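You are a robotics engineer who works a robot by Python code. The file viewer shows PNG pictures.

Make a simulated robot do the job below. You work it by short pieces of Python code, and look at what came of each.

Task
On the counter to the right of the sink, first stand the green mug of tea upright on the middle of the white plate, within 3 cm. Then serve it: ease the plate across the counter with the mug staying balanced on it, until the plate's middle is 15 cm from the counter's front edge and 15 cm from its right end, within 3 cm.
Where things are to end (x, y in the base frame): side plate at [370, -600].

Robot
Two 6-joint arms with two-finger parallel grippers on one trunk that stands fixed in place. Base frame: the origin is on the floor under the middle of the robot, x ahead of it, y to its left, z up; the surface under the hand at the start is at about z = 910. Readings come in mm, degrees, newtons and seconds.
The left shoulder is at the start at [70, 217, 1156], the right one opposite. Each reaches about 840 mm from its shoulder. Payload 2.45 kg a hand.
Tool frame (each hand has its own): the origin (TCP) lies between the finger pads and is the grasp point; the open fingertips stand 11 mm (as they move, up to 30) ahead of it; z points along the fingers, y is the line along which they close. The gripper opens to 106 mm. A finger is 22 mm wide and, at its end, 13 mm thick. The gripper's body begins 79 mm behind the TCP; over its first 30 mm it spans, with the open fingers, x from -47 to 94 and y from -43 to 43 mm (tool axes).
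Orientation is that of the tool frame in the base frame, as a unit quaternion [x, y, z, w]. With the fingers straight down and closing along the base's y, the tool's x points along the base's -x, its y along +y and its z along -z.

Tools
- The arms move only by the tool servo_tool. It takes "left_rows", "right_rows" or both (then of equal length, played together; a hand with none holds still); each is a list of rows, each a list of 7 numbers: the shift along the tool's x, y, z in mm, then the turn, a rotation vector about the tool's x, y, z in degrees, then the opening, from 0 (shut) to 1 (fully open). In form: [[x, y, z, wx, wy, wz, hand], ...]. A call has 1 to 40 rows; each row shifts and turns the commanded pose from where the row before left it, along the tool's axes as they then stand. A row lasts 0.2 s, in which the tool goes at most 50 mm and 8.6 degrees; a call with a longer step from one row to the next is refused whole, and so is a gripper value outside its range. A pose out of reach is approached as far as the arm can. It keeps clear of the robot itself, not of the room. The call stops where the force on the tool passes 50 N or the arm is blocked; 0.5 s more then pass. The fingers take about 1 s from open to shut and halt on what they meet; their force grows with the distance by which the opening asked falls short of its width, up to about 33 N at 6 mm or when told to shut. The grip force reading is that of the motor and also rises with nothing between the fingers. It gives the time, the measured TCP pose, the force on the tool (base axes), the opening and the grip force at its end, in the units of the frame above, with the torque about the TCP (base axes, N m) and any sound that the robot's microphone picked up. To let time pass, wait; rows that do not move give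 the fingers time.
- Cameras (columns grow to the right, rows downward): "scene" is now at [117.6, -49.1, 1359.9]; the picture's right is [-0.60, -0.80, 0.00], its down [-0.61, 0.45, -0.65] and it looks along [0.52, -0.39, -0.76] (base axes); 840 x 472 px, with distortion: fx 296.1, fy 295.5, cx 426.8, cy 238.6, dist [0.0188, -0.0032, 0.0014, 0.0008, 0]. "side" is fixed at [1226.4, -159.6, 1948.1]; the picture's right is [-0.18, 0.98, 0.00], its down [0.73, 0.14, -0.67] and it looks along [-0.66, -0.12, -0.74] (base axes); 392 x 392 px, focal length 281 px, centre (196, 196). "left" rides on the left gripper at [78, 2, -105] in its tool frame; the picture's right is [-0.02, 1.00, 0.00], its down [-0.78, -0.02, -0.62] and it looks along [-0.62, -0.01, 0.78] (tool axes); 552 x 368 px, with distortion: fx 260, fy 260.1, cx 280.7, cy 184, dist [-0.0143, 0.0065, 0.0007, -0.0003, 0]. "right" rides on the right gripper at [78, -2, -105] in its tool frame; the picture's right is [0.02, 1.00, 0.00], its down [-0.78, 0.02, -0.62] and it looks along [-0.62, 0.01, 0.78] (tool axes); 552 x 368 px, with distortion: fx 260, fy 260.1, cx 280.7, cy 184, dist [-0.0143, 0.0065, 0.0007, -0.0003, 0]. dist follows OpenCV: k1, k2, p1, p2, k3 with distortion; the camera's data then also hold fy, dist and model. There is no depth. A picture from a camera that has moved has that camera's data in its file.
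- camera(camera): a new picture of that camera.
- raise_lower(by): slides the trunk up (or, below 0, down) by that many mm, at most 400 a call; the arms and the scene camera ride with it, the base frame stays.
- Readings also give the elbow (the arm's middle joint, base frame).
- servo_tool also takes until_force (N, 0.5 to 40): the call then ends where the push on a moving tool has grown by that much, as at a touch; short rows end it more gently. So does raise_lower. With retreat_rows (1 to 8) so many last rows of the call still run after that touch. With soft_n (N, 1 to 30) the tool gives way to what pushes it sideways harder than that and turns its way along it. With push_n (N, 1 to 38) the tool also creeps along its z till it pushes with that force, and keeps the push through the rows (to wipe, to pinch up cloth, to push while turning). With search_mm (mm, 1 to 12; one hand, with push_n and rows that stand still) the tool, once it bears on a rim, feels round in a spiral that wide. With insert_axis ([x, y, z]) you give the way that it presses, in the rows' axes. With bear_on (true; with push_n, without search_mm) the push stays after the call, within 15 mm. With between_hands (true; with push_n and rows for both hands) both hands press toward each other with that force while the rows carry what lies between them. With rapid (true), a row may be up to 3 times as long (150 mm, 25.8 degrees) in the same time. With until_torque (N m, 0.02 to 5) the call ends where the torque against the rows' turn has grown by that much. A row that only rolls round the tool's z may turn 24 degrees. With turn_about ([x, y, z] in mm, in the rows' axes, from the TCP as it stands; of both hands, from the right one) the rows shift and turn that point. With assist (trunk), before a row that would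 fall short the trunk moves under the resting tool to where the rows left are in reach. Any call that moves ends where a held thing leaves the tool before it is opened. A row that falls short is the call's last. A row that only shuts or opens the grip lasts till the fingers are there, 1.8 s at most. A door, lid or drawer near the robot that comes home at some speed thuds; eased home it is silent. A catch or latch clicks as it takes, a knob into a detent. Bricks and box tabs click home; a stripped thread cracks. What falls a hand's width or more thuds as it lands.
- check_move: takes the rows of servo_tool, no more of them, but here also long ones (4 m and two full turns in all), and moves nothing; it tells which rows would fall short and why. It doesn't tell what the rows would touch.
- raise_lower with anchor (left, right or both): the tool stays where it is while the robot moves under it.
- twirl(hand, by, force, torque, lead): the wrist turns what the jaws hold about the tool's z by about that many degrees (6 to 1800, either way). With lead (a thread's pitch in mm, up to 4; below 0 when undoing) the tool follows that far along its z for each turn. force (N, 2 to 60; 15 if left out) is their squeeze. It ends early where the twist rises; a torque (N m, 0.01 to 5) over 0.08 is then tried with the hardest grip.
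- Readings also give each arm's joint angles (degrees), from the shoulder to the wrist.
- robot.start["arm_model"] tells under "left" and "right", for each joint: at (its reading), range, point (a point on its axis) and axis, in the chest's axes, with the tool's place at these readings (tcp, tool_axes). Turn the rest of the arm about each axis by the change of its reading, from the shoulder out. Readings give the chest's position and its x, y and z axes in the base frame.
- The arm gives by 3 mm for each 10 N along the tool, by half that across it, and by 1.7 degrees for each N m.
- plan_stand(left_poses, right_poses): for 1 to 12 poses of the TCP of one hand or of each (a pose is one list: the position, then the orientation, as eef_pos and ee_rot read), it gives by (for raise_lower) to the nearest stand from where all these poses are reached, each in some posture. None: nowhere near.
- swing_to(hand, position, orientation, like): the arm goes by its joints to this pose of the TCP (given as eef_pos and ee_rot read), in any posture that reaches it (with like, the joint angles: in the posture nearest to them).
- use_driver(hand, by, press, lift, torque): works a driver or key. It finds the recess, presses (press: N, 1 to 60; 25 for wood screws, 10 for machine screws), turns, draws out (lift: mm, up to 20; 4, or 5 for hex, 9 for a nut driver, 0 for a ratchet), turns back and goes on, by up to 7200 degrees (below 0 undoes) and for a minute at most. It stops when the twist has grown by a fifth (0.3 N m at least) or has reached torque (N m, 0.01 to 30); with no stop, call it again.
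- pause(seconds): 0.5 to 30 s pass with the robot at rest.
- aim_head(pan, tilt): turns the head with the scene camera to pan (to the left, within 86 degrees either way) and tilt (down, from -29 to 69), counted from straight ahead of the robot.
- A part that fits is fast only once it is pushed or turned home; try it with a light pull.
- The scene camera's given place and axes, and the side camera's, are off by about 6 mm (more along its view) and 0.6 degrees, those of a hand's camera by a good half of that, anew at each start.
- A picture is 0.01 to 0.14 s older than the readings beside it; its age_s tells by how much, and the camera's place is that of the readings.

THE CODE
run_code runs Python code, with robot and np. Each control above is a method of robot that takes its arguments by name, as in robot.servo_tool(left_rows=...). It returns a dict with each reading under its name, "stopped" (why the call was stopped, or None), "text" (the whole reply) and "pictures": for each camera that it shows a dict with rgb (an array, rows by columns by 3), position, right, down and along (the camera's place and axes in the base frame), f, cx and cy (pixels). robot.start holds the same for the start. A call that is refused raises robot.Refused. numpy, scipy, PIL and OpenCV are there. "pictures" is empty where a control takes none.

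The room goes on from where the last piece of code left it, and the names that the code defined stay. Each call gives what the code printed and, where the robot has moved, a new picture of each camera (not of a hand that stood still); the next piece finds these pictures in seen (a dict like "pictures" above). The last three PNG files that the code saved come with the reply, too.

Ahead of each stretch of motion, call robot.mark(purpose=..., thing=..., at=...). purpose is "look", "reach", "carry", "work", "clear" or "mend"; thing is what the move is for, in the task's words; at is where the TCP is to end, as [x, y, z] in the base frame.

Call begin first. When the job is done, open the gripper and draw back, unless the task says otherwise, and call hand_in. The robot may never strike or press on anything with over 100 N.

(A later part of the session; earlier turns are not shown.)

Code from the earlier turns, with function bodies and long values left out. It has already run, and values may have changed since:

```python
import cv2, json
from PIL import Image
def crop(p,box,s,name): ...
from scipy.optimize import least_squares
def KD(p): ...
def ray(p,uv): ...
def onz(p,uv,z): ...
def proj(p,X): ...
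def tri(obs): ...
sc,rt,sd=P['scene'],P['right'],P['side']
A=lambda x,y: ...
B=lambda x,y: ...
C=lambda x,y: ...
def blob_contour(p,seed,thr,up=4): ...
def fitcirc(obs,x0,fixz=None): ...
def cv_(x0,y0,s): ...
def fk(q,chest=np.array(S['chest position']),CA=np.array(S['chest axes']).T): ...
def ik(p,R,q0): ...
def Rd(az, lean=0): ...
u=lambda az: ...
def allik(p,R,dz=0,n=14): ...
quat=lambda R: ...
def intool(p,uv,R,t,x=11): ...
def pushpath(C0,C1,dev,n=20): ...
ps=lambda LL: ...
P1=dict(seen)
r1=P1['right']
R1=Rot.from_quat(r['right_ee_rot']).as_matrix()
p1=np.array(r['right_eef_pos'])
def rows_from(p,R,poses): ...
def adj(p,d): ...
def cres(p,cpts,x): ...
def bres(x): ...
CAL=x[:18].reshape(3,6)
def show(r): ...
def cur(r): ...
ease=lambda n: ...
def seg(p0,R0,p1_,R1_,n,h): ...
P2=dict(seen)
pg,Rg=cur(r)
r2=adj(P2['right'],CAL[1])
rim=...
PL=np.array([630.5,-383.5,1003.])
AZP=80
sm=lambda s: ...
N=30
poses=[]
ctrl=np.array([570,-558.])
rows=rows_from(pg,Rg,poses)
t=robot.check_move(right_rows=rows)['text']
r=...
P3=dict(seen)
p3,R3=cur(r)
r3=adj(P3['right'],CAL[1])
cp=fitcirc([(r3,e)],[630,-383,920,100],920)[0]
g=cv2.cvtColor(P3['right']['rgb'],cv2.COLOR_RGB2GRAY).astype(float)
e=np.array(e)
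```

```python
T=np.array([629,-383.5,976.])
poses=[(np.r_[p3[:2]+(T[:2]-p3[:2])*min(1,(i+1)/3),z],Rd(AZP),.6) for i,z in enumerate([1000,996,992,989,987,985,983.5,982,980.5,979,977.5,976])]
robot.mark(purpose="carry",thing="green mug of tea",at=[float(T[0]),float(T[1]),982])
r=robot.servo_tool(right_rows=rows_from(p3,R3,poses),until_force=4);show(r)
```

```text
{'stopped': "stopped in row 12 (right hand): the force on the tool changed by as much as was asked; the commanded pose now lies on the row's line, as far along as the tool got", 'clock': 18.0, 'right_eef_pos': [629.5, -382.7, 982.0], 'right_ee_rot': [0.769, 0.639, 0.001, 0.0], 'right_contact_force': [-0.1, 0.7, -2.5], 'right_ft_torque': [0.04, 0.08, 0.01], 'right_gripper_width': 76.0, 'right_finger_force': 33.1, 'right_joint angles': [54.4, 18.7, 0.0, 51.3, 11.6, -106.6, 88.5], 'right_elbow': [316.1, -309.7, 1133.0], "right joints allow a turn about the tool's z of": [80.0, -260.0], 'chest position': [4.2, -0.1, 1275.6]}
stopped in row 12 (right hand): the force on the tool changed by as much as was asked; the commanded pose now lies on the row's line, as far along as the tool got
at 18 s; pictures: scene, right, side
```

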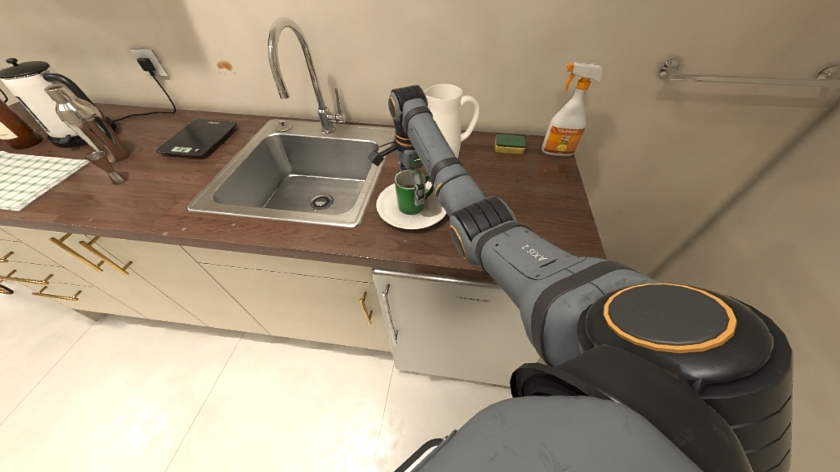

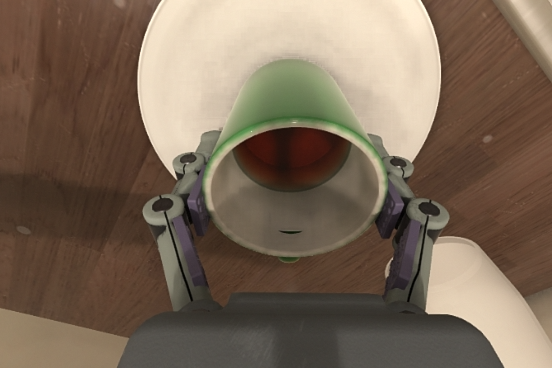

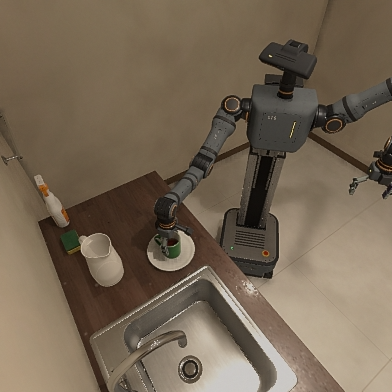

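```python
P4=dict(seen);p4,R4=cur(r)
print(intool(adj(P4['right'],CAL[1]),[(187,158),(398,161),(163,204),(430,208)],R4,p4))
print(intool(adj(r1,CAL[1]),[(145.5,174),(441,179),(106,230),(488,235)],R1,p1))
C0=np.array([629.5,-384.5,0]);AZ0=78;OP=.77
Bk=C0+112*u(AZ0)
poses=[(p4-[0,0,.6],R4,.8),(p4-[0,0,.6],R4,1)]
N=14
for i in range(1,N+1):
    s=sm(i/10);xy=p4[:2]+(Bk[:2]-p4[:2])*s
    z=p4[2]+(940-p4[2])*sm((i-7)/7)
    poses.append((np.r_[xy,z],Rd(79.5+(AZ0-79.5)*s),1 if i<8 else OP))
rows=rows_from(p4,R4,poses)
t=robot.check_move(right_rows=rows)['text'];print(t)
if 'every row' in t:
    robot.mark(purpose="clear",thing="green mug of tea",at=p4.tolist())
    r=robot.servo_tool(right_rows=rows[:2]);show(r)
    assert r['right_gripper_width']>100
    robot.mark(purpose="reach",thing="white plate",at=[float(Bk[0]),float(Bk[1]),940])
    r=robot.servo_tool(right_rows=rows[2:]);show(r)
```

```text
[[ 11.  -49.9  -0.9]
 [ 11.   52.8   0.2]
 [ 11.  -49.9 -33.4]
 [ 11.   53.6 -33.1]]
[[ 11.  -64.4 -15.5]
 [ 11.   64.5 -15.2]
 [ 11.  -64.7 -47.2]
 [ 11.   65.5 -46.9]]
every row is in reach
{'stopped': None, 'clock': 19.1, 'right_eef_pos': [627.6, -383.3, 982.7], 'right_ee_rot': [0.769, 0.639, 0.001, 0.0], 'right_contact_force': [-0.2, 0.2, 0.2], 'right_ft_torque': [-0.01, -0.01, -0.02], 'right_gripper_width': 105.9, 'right_finger_force': 0.2, 'right_joint angles': [54.4, 18.6, 0.0, 51.4, 11.5, -106.7, 88.6], 'right_elbow': [315.4, -313.4, 1135.2], "right joints allow a turn about the tool's z of": [80.0, -260.0], 'chest position': [4.5, -0.0, 1275.8]}
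{'stopped': None, 'clock': 22.3, 'right_eef_pos': [652.4, -274.8, 942.1], 'right_ee_rot': [0.775, 0.631, -0.001, -0.002], 'right_contact_force': [-0.6, 0.1, 0.6], 'right_ft_torque': [-0.02, -0.01, 0.02], 'right_gripper_width': 81.8, 'right_finger_force': 0.2, 'right_joint angles': [54.5, 6.3, 0.0, 46.4, 3.8, -101.0, 97.2], 'right_elbow': [327.4, -250.4, 1130.0], "right joints allow a turn about the tool's z of": [70.0, -270.0], 'chest position': [4.7, 0.5, 1275.8]}
at 22 s; pictures: scene, right, side
```

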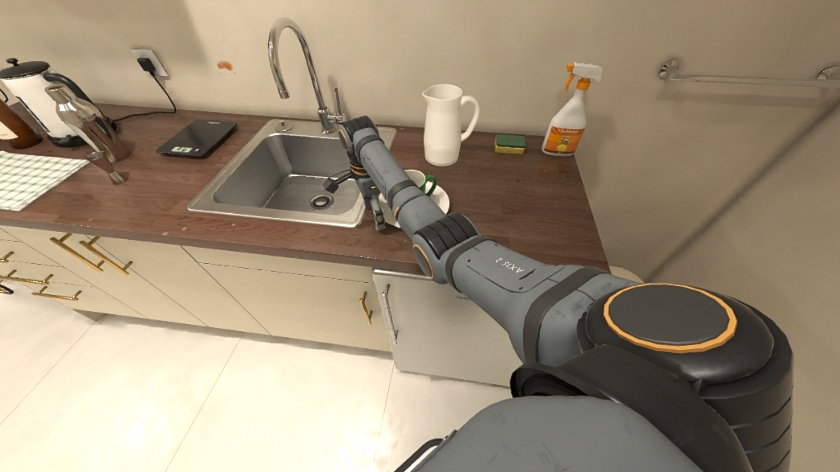

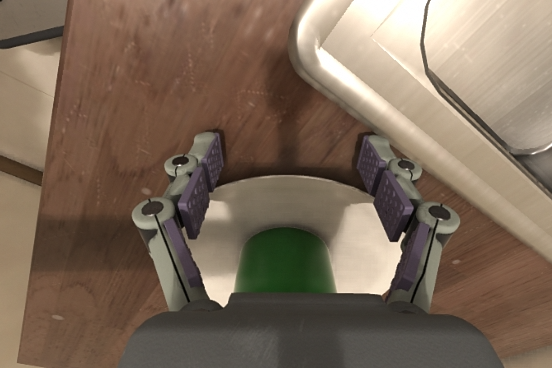

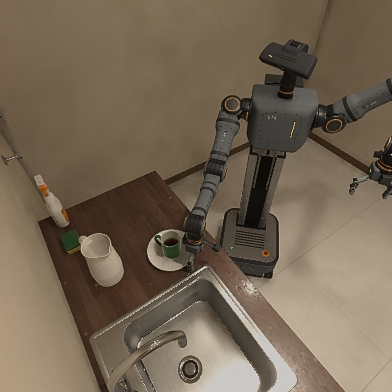

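```python
P5=dict(seen);p5,R5=cur(r);r5=adj(P5['right'],CAL[1])
crop(P5['right'],(130,100,470,310),4,'a.png')
crop(P5['side'],(135,215,215,290),10,'b.png')
print(intool(r5,[(180,160),(406,164),(153,208),(440,213),(218,133),(365,135)],R5,p5))
print('rim',onz(r5,[(222,183),(288,175),(355,188)],922)-C0)
print('spot2',tri([(adj(rt,CAL[1]),B(1136,509)),(adj(sc,CAL[0]),A(246,824))]),proj(r5,[543,-295,902]))
print('spot3',tri([(r3,(471,129)),(r5,(456,262)),(adj(rt,CAL[1]),B(907,741))]))
print('spot1',tri([(r3,(34,212)),(r5,(57,317)),(adj(rt,CAL[1]),B(900,148))]))
GOAL=np.array([368.,-599.,0])
def mkpath(C0,h0,goal,s1,n=400):
    def gen(x):
        s=np.linspace(0,x[1],n+1);t=np.clip(s/s1,0,1);h=h0+(x[0]-h0)*(1-(1-t)**2)
        d=np.stack([np.cos(np.radians(h)),np.sin(np.radians(h))],1)
        c=C0[:2]+np.r_[[[0,0]],np.cumsum((d[1:]+d[:-1])/2*x[1]/n,0)]
        return s,c,h
    x=least_squares(lambda x:gen(x)[1][-1]-goal[:2],[210,350]).x
    return gen(x)
for s1_ in (250,350):
    s_,c_,h_=mkpath(C0,AZ0+180-11,GOAL,s1_);q=np.array(r['right_joint angles'])
    for i in range(0,401,40):
        ph=h_[i]-180+11*(1-i/400);p=np.r_[c_[i],931]+102*u(ph);q,e=ik(p-[2,0,120],Rd(ph),q)
        print(round(s_[i]),c_[i],round(h_[i],1),round(ph,1),p,q,round(e,1))
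```

```text
[[ 11.  -51.9  -3.8]
 [ 11.   55.1  -3.4]
 [ 11.  -52.1 -36.1]
 [ 11.   55.7 -36.2]
 [ 11.  -39.3  23.6]
 [ 11.   42.6  25. ]]
rim [[-21.   96.8 922. ]
 [ 20.2  95.6 922. ]
 [ 59.9  78.2 922. ]]
spot2 (array([ 542.7, -296.5,  900.6]), [array([-0. , -0.1]), array([-0.1, -0.1])]) [[144.3 186.1]]
spot3 (array([ 785.7, -430.3,  902.7]), [array([-0.6, -0.5]), array([-0.9, -0.5]), array([-0.2,  0.5])])
spot1 (array([ 331.9, -466.4,  903.3]), [array([ 0. , -0.5]), array([-1. ,  0.1]), array([-0.7,  0.5])])
0 [ 629.5 -384.5] 247.0 78.0 [ 650.7 -284.7  931. ] [ 54.2   7.1   0.   44.5   4.2 -98.9  96.9] 0.0
34 [ 613.5 -414.9] 237.7 67.6 [ 652.4 -320.6  931. ] [ 56.5  10.6   0.   39.9   5.9 -96.8 104.2] 0.0
69 [ 593.1 -442.6] 229.7 58.5 [ 646.3 -355.6  931. ] [ 56.6  14.2   0.   39.    7.8 -96.3 110.4] 0.0
103 [ 569.3 -467.5] 223.2 50.9 [ 633.7 -388.4  931. ] [ 54.6  17.9   0.   41.5  10.4 -97.3 115.7] 0.0
138 [ 543.1 -489.8] 218.0 44.6 [ 615.8 -418.2  931. ] [ 51.1  21.8   0.   46.2  13.7 -99.1 120.3] 0.0
172 [ 515.3 -510. ] 214.2 39.7 [ 593.8 -444.9  931. ] [  46.6   26.1    0.    51.9   17.9 -101.   124.3] 0.0
207 [ 486.3 -528.6] 211.7 36.1 [ 568.7 -468.5  931. ] [  41.5   30.7    0.    58.    23.1 -102.7  127.8] 0.0
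241 [ 456.9 -546.4] 210.7 34.0 [ 541.5 -489.4  931. ] [  35.7   35.8    0.    63.9   29.3 -103.6  130.7] 0.0
275 [ 427.2 -563.9] 210.6 32.8 [ 513.  -508.7  931. ] [  29.4   41.7    0.    69.3   36.5 -103.3  133.2] 0.0
310 [ 397.6 -581.5] 210.6 31.7 [ 484.4 -527.8  931. ] [  22.7   48.3    0.    73.6   44.7 -101.4  135.9] 0.0
344 [ 368. -599.] 210.6 30.6 [ 455.8 -547.1  931. ] [ 15.   56.    0.   77.1  53.9 -97.5 138.6] 0.0
0 [ 629.5 -384.5] 247.0 78.0 [ 650.7 -284.7  931. ] [ 54.2   7.1   0.   44.5   4.2 -98.9  96.9] 0.0
35 [ 613.8 -415.3] 239.2 69.1 [ 650.2 -320.1  931. ] [ 55.6  10.7   0.   41.5   6.1 -97.5 102.9] 0.0
69 [ 594.3 -443.9] 232.2 61.0 [ 643.8 -354.7  931. ] [ 55.5  14.3   0.   40.9   8.1 -97.2 108.2] 0.0
104 [ 571.6 -470. ] 226.0 53.7 [ 632.  -387.8  931. ] [ 53.9  18.    0.   42.7  10.6 -97.8 113.1] 0.0
138 [ 546.3 -493.7] 220.6 47.2 [ 615.6 -418.9  931. ] [ 51.1  21.9   0.   46.1  13.7 -99.1 117.6] 0.0
173 [ 519.1 -515.1] 216.0 41.5 [ 595.5 -447.5  931. ] [  47.4   26.1    0.    50.6   17.6 -100.5  122. ] 0.0
208 [ 490.5 -534.5] 212.3 36.7 [ 572.3 -473.6  931. ] [  43.    30.6    0.    55.4   22.4 -101.8  126.2] 0.0
242 [ 460.7 -552.2] 209.3 32.6 [ 546.6 -497.2  931. ] [  37.9   35.6    0.    60.4   28.  -102.6  130.3] 0.0
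277 [ 430.2 -568.6] 207.2 29.4 [ 519.1 -518.5  931. ] [  32.1   41.1    0.    65.3   34.8 -102.5  134.2] 0.0
312 [ 399.2 -584. ] 205.9 27.0 [ 490.1 -537.7  931. ] [  25.4   47.4    0.    69.9   42.7 -101.2  138.1] 0.0
346 [ 368. -599.] 205.4 25.4 [ 460.1 -555.2  931. ] [ 17.4  54.9   0.   74.2  52.  -97.9 141.6] 0.0
at 22 s; pictures: a.png, b.png
```

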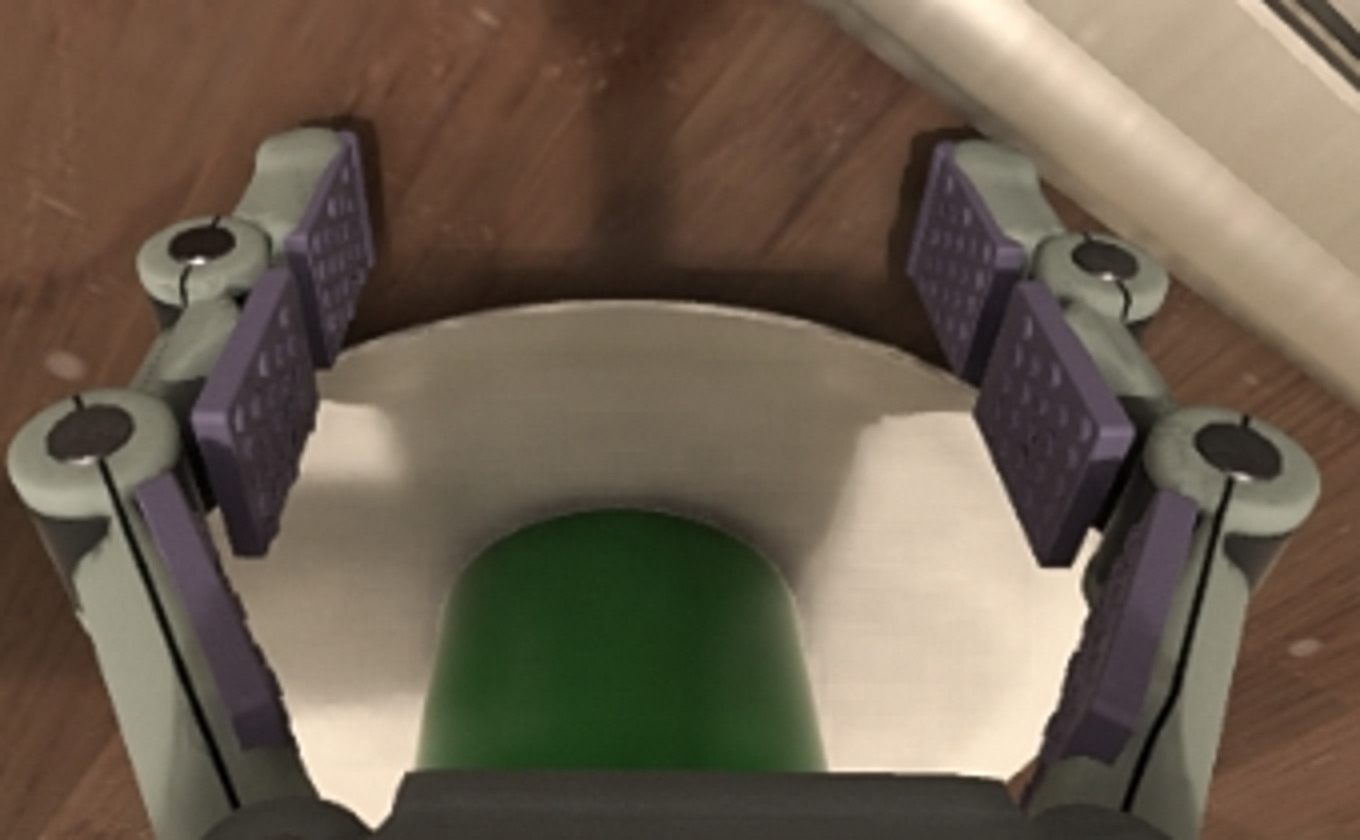

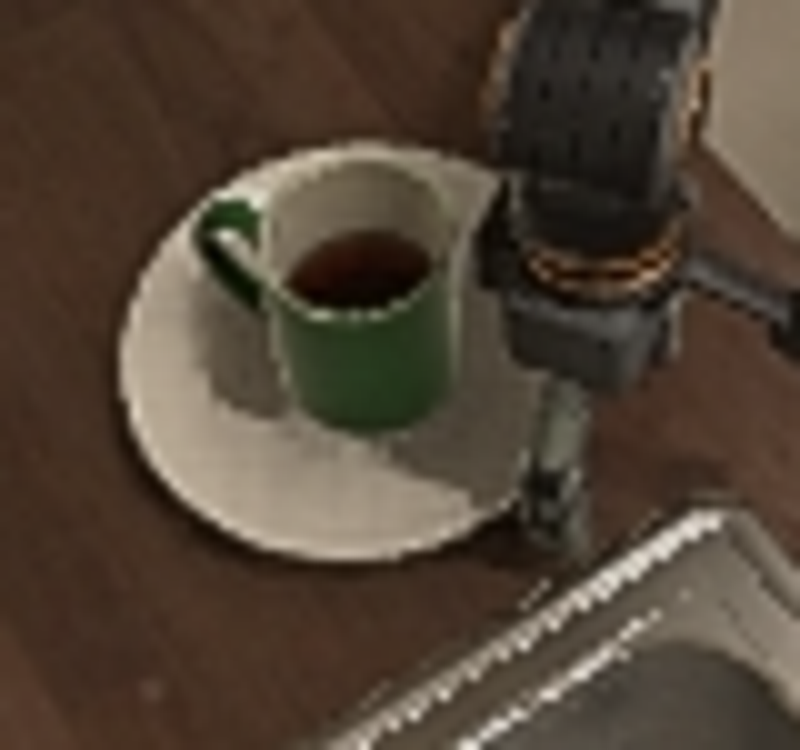

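```python
s_,c_,h_=mkpath(C0,AZ0+180-11,GOAL,350);ZP=931.5
def pushpose(s,d=102):
    c=np.array([np.interp(s,s_,c_[:,0]),np.interp(s,s_,c_[:,1]),ZP]);ph=np.interp(s,s_,h_)-180+11*(1-s/s_[-1])
    return c+d*u(ph),Rd(ph),OP
def trap(n,a=4):
    v=np.array([min(1,(i+.5)/a,(n-i-.5)/a) for i in range(n)]);return np.cumsum(v)/v.sum()
poses=[(C0+d*u(AZ0)+[0,0,z],Rd(AZ0),OP) for d,z in[(111,938),(109,934),(106,ZP),(103,ZP)]]
poses+=[pushpose(s) for s in 1+129*trap(18,5)]
rows=rows_from(p5,R5,poses)
t=robot.check_move(right_rows=rows)['text'];print(t)
if 'every row' in t:
    robot.mark(purpose="work",thing="white plate with the mug on it",at=pushpose(s_[-1])[0].tolist())
    r=robot.servo_tool(right_rows=rows);show(r);print(poses[-1][0])
```

```text
every row is in reach
{'stopped': None, 'clock': 27.1, 'right_eef_pos': [620.0, -410.7, 931.2], 'right_ee_rot': [0.912, 0.41, 0.002, 0.001], 'right_contact_force': [2.5, 2.5, 2.4], 'right_ft_torque': [0.14, 0.04, 0.03], 'right_gripper_width': 82.5, 'right_finger_force': 1.1, 'right_joint angles': [51.1, 21.1, 0.0, 46.9, 13.3, -99.3, 117.2], 'right_elbow': [305.7, -321.9, 1125.9], "right joints allow a turn about the tool's z of": [50.0, -280.0], 'chest position': [4.7, 0.4, 1275.8]}
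[ 620.  -411.5  931.5]
at 27 s; pictures: scene, right, side
```

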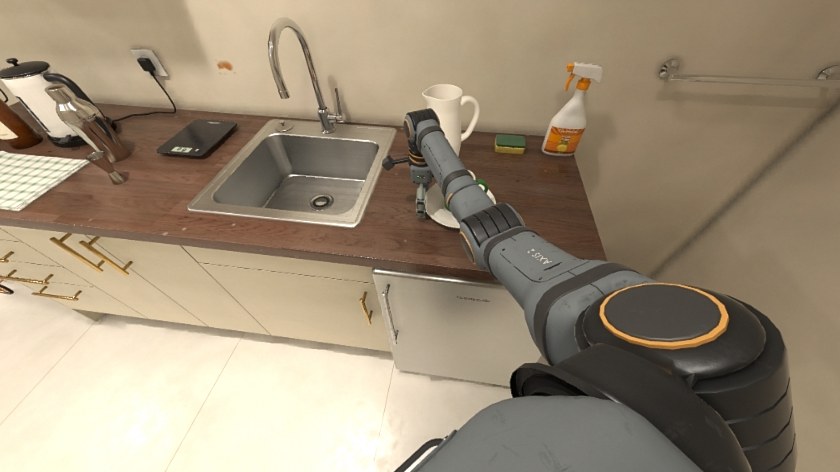

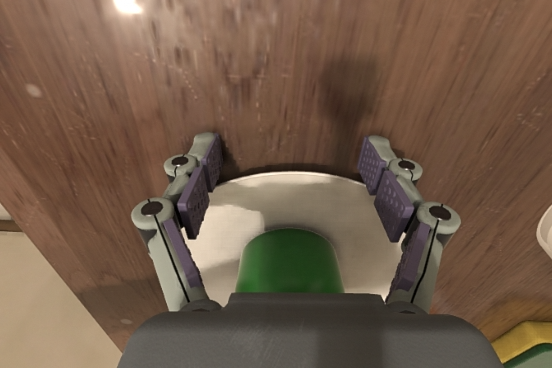

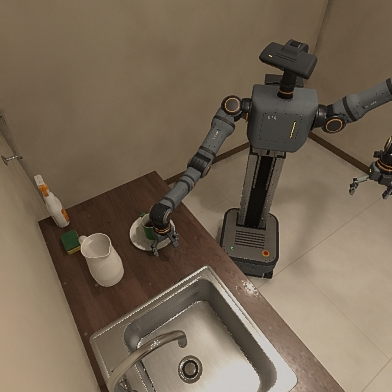

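```python
P6=dict(seen);p6,R6=cur(r);r6=adj(P6['right'],CAL[1])
print((onz(r6,[(222,182),(290,171),(360,183)],922)-p6)@R6)
poses=[pushpose(s) for s in 130+(s_[-1]-130)*trap(26,6)]
rows=rows_from(p6,R6,poses)
t=robot.check_move(right_rows=rows)['text'];print(t)
if 'every row' in t:
    robot.mark(purpose="work",thing="white plate with the mug on it",at=poses[-1][0].tolist())
    r=robot.servo_tool(right_rows=rows);show(r);print(poses[-1][0])
```

```text
[[-12.  -37.7   9. ]
 [ -3.6   0.5   9.2]
 [-11.2  40.6   9.3]]
every row is in reach
{'stopped': None, 'clock': 32.6, 'right_eef_pos': [460.3, -556.6, 932.1], 'right_ee_rot': [0.975, 0.224, 0.002, 0.001], 'right_contact_force': [2.1, 1.2, -0.1], 'right_ft_torque': [0.04, 0.01, -0.04], 'right_gripper_width': 82.0, 'right_finger_force': 1.0, 'right_joint angles': [17.0, 55.5, 0.0, 74.6, 52.7, -97.6, 141.5], 'right_elbow': [149.4, -463.5, 1123.6], "right joints allow a turn about the tool's z of": [30.0, -310.0], 'chest position': [4.1, -0.5, 1275.8]}
[ 460.1 -555.2  931.5]
at 33 s; pictures: scene, right, side
```

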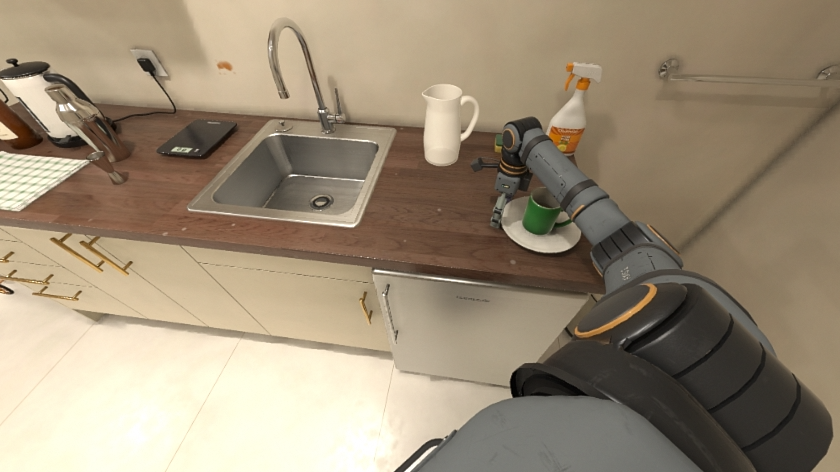

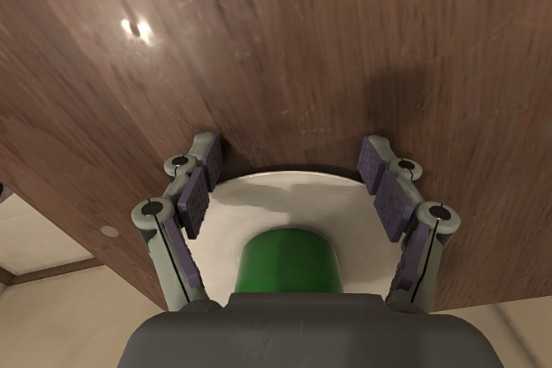

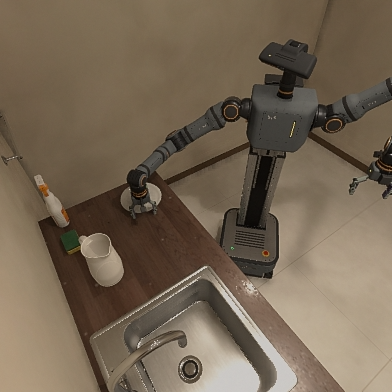

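```python
P7=dict(seen);p7,R7=cur(r);s7=adj(P7['scene'],CAL[0])
cb=blob_contour(P7['scene'],(545,244),140);cb=cb[(cb[:,1]>226)|(cb[:,0]<512)]
X=onz(s7,cb,921);k=np.linalg.norm(X[:,:2]-[368,-601],axis=1)>85
f=fitcirc([(s7,cb[k])],[368,-601,921,100],921);print(f,p7-103*R7[:,0])
assert np.linalg.norm(f[0][:2]-[370,-600])<12
E=np.array([535,-550,1040.]);c1=p7+R7[:,0]*45+[0,0,3]
poses=[((1-s)**2*p7+2*s*(1-s)*c1+s*s*E,R7,OP if i<3 else 1) for i,s in enumerate(ease(9))]
rows=rows_from(p7,R7,poses)
t=robot.check_move(right_rows=rows)['text'];print(t)
if 'every row' in t:
    robot.mark(purpose="clear",thing="white plate with the mug on it",at=E.tolist())
    r=robot.servo_tool(right_rows=rows);show(r)
```

```text
(array([ 367.8, -596.4,  921. ,   95. ]), np.float64(2.5227673599120743)) [ 367.6 -601.6  931.7]
every row is in reach
{'stopped': None, 'clock': 35.3, 'right_eef_pos': [535.4, -550.6, 1038.5], 'right_ee_rot': [0.976, 0.22, 0.0, 0.001], 'right_contact_force': [0.2, 0.0, -0.7], 'right_ft_torque': [-0.01, 0.03, 0.01], 'right_gripper_width': 106.1, 'right_finger_force': 0.1, 'right_joint angles': [48.8, 42.8, 0.0, 58.6, 29.2, -112.8, 132.1], 'right_elbow': [252.3, -416.3, 1157.7], "right joints allow a turn about the tool's z of": [40.0, -300.0], 'chest position': [3.3, -0.3, 1275.4]}
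at 35 s; pictures: scene, right, side
```

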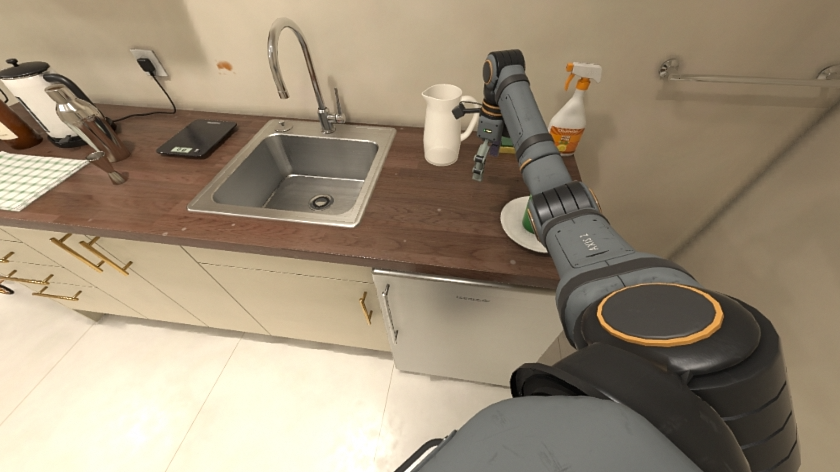

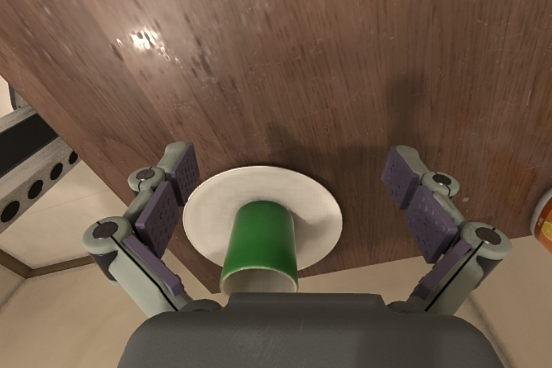

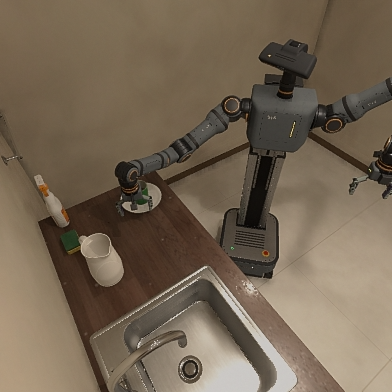

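```python
P8=dict(seen);r8=adj(P8['right'],CAL[1])
f=fitcirc([(r8,np.array([(183,217),(196,189),(225,172),(262,166),(300,173),(330,193),(342,220),(333,248),(305,266),(210,259),(192,243)],float))],[368,-601,922,100],922);print('plate',f)
cP=f[0][:2]
print('mug rim',fitcirc([(r8,np.array([(221,282),(232,271),(259,266),(286,272),(297,284)],float))],[368,-601,1002,40],1002))
print('mug base near edge',onz(r8,[(238,209),(264,200),(291,211)],907)[:,:2]-cP)
def dline(a):
    v=(a[1]-a[0])[:2];v/=np.linalg.norm(v);w=cP-a[0][:2];return abs(v[0]*w[1]-v[1]*w[0])
print('front',dline(onz(r8,[(0,75),(210,292)],902)),'end',dline(onz(r8,[(310,277),(410,259)],902)))
crop(P8['right'],(160,140,380,310),5,'a.png');crop(P7['scene'],(480,160,620,310),6,'b.png')
a_=P1['scene']['rgb'].astype(int);b_=P8['scene']['rgb'].astype(int)
Image.fromarray(np.clip(np.abs(a_-b_)*3,0,255).astype(np.uint8)).save('c.png')
```

```text
plate (array([ 371. , -603.9,  922. ,   99.2]), np.float64(0.9834143270635161))
mug rim (array([ 372.7, -603.3, 1002. ,   39.5]), np.float64(0.2866058171365948))
mug base near edge [[  6.3  38.8]
 [ 34.9  15.7]
 [ 33.2 -22.7]]
front 158.49617080151717 end 153.07226405669985
at 35 s; pictures: a.png, b.png, c.png
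```

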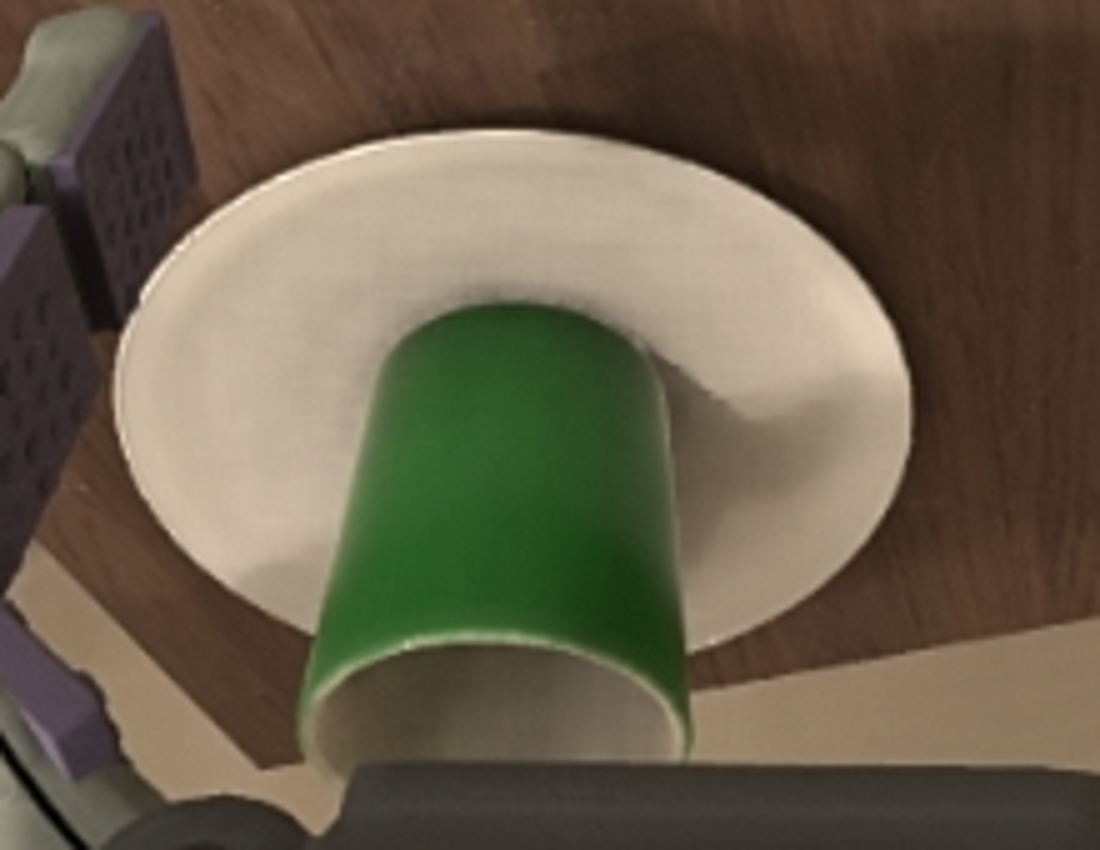

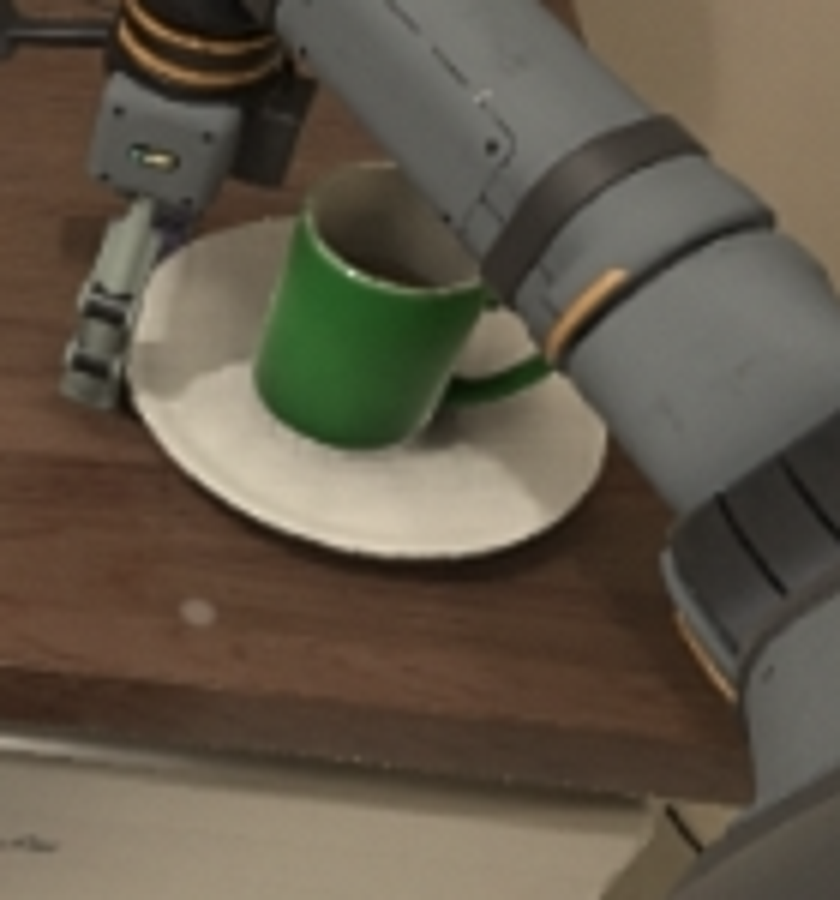

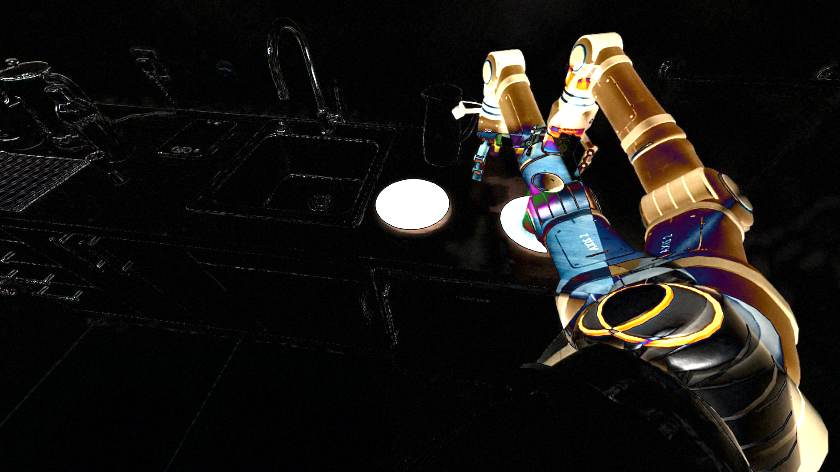

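Request:
hand_in()

```text
Handed in.
```

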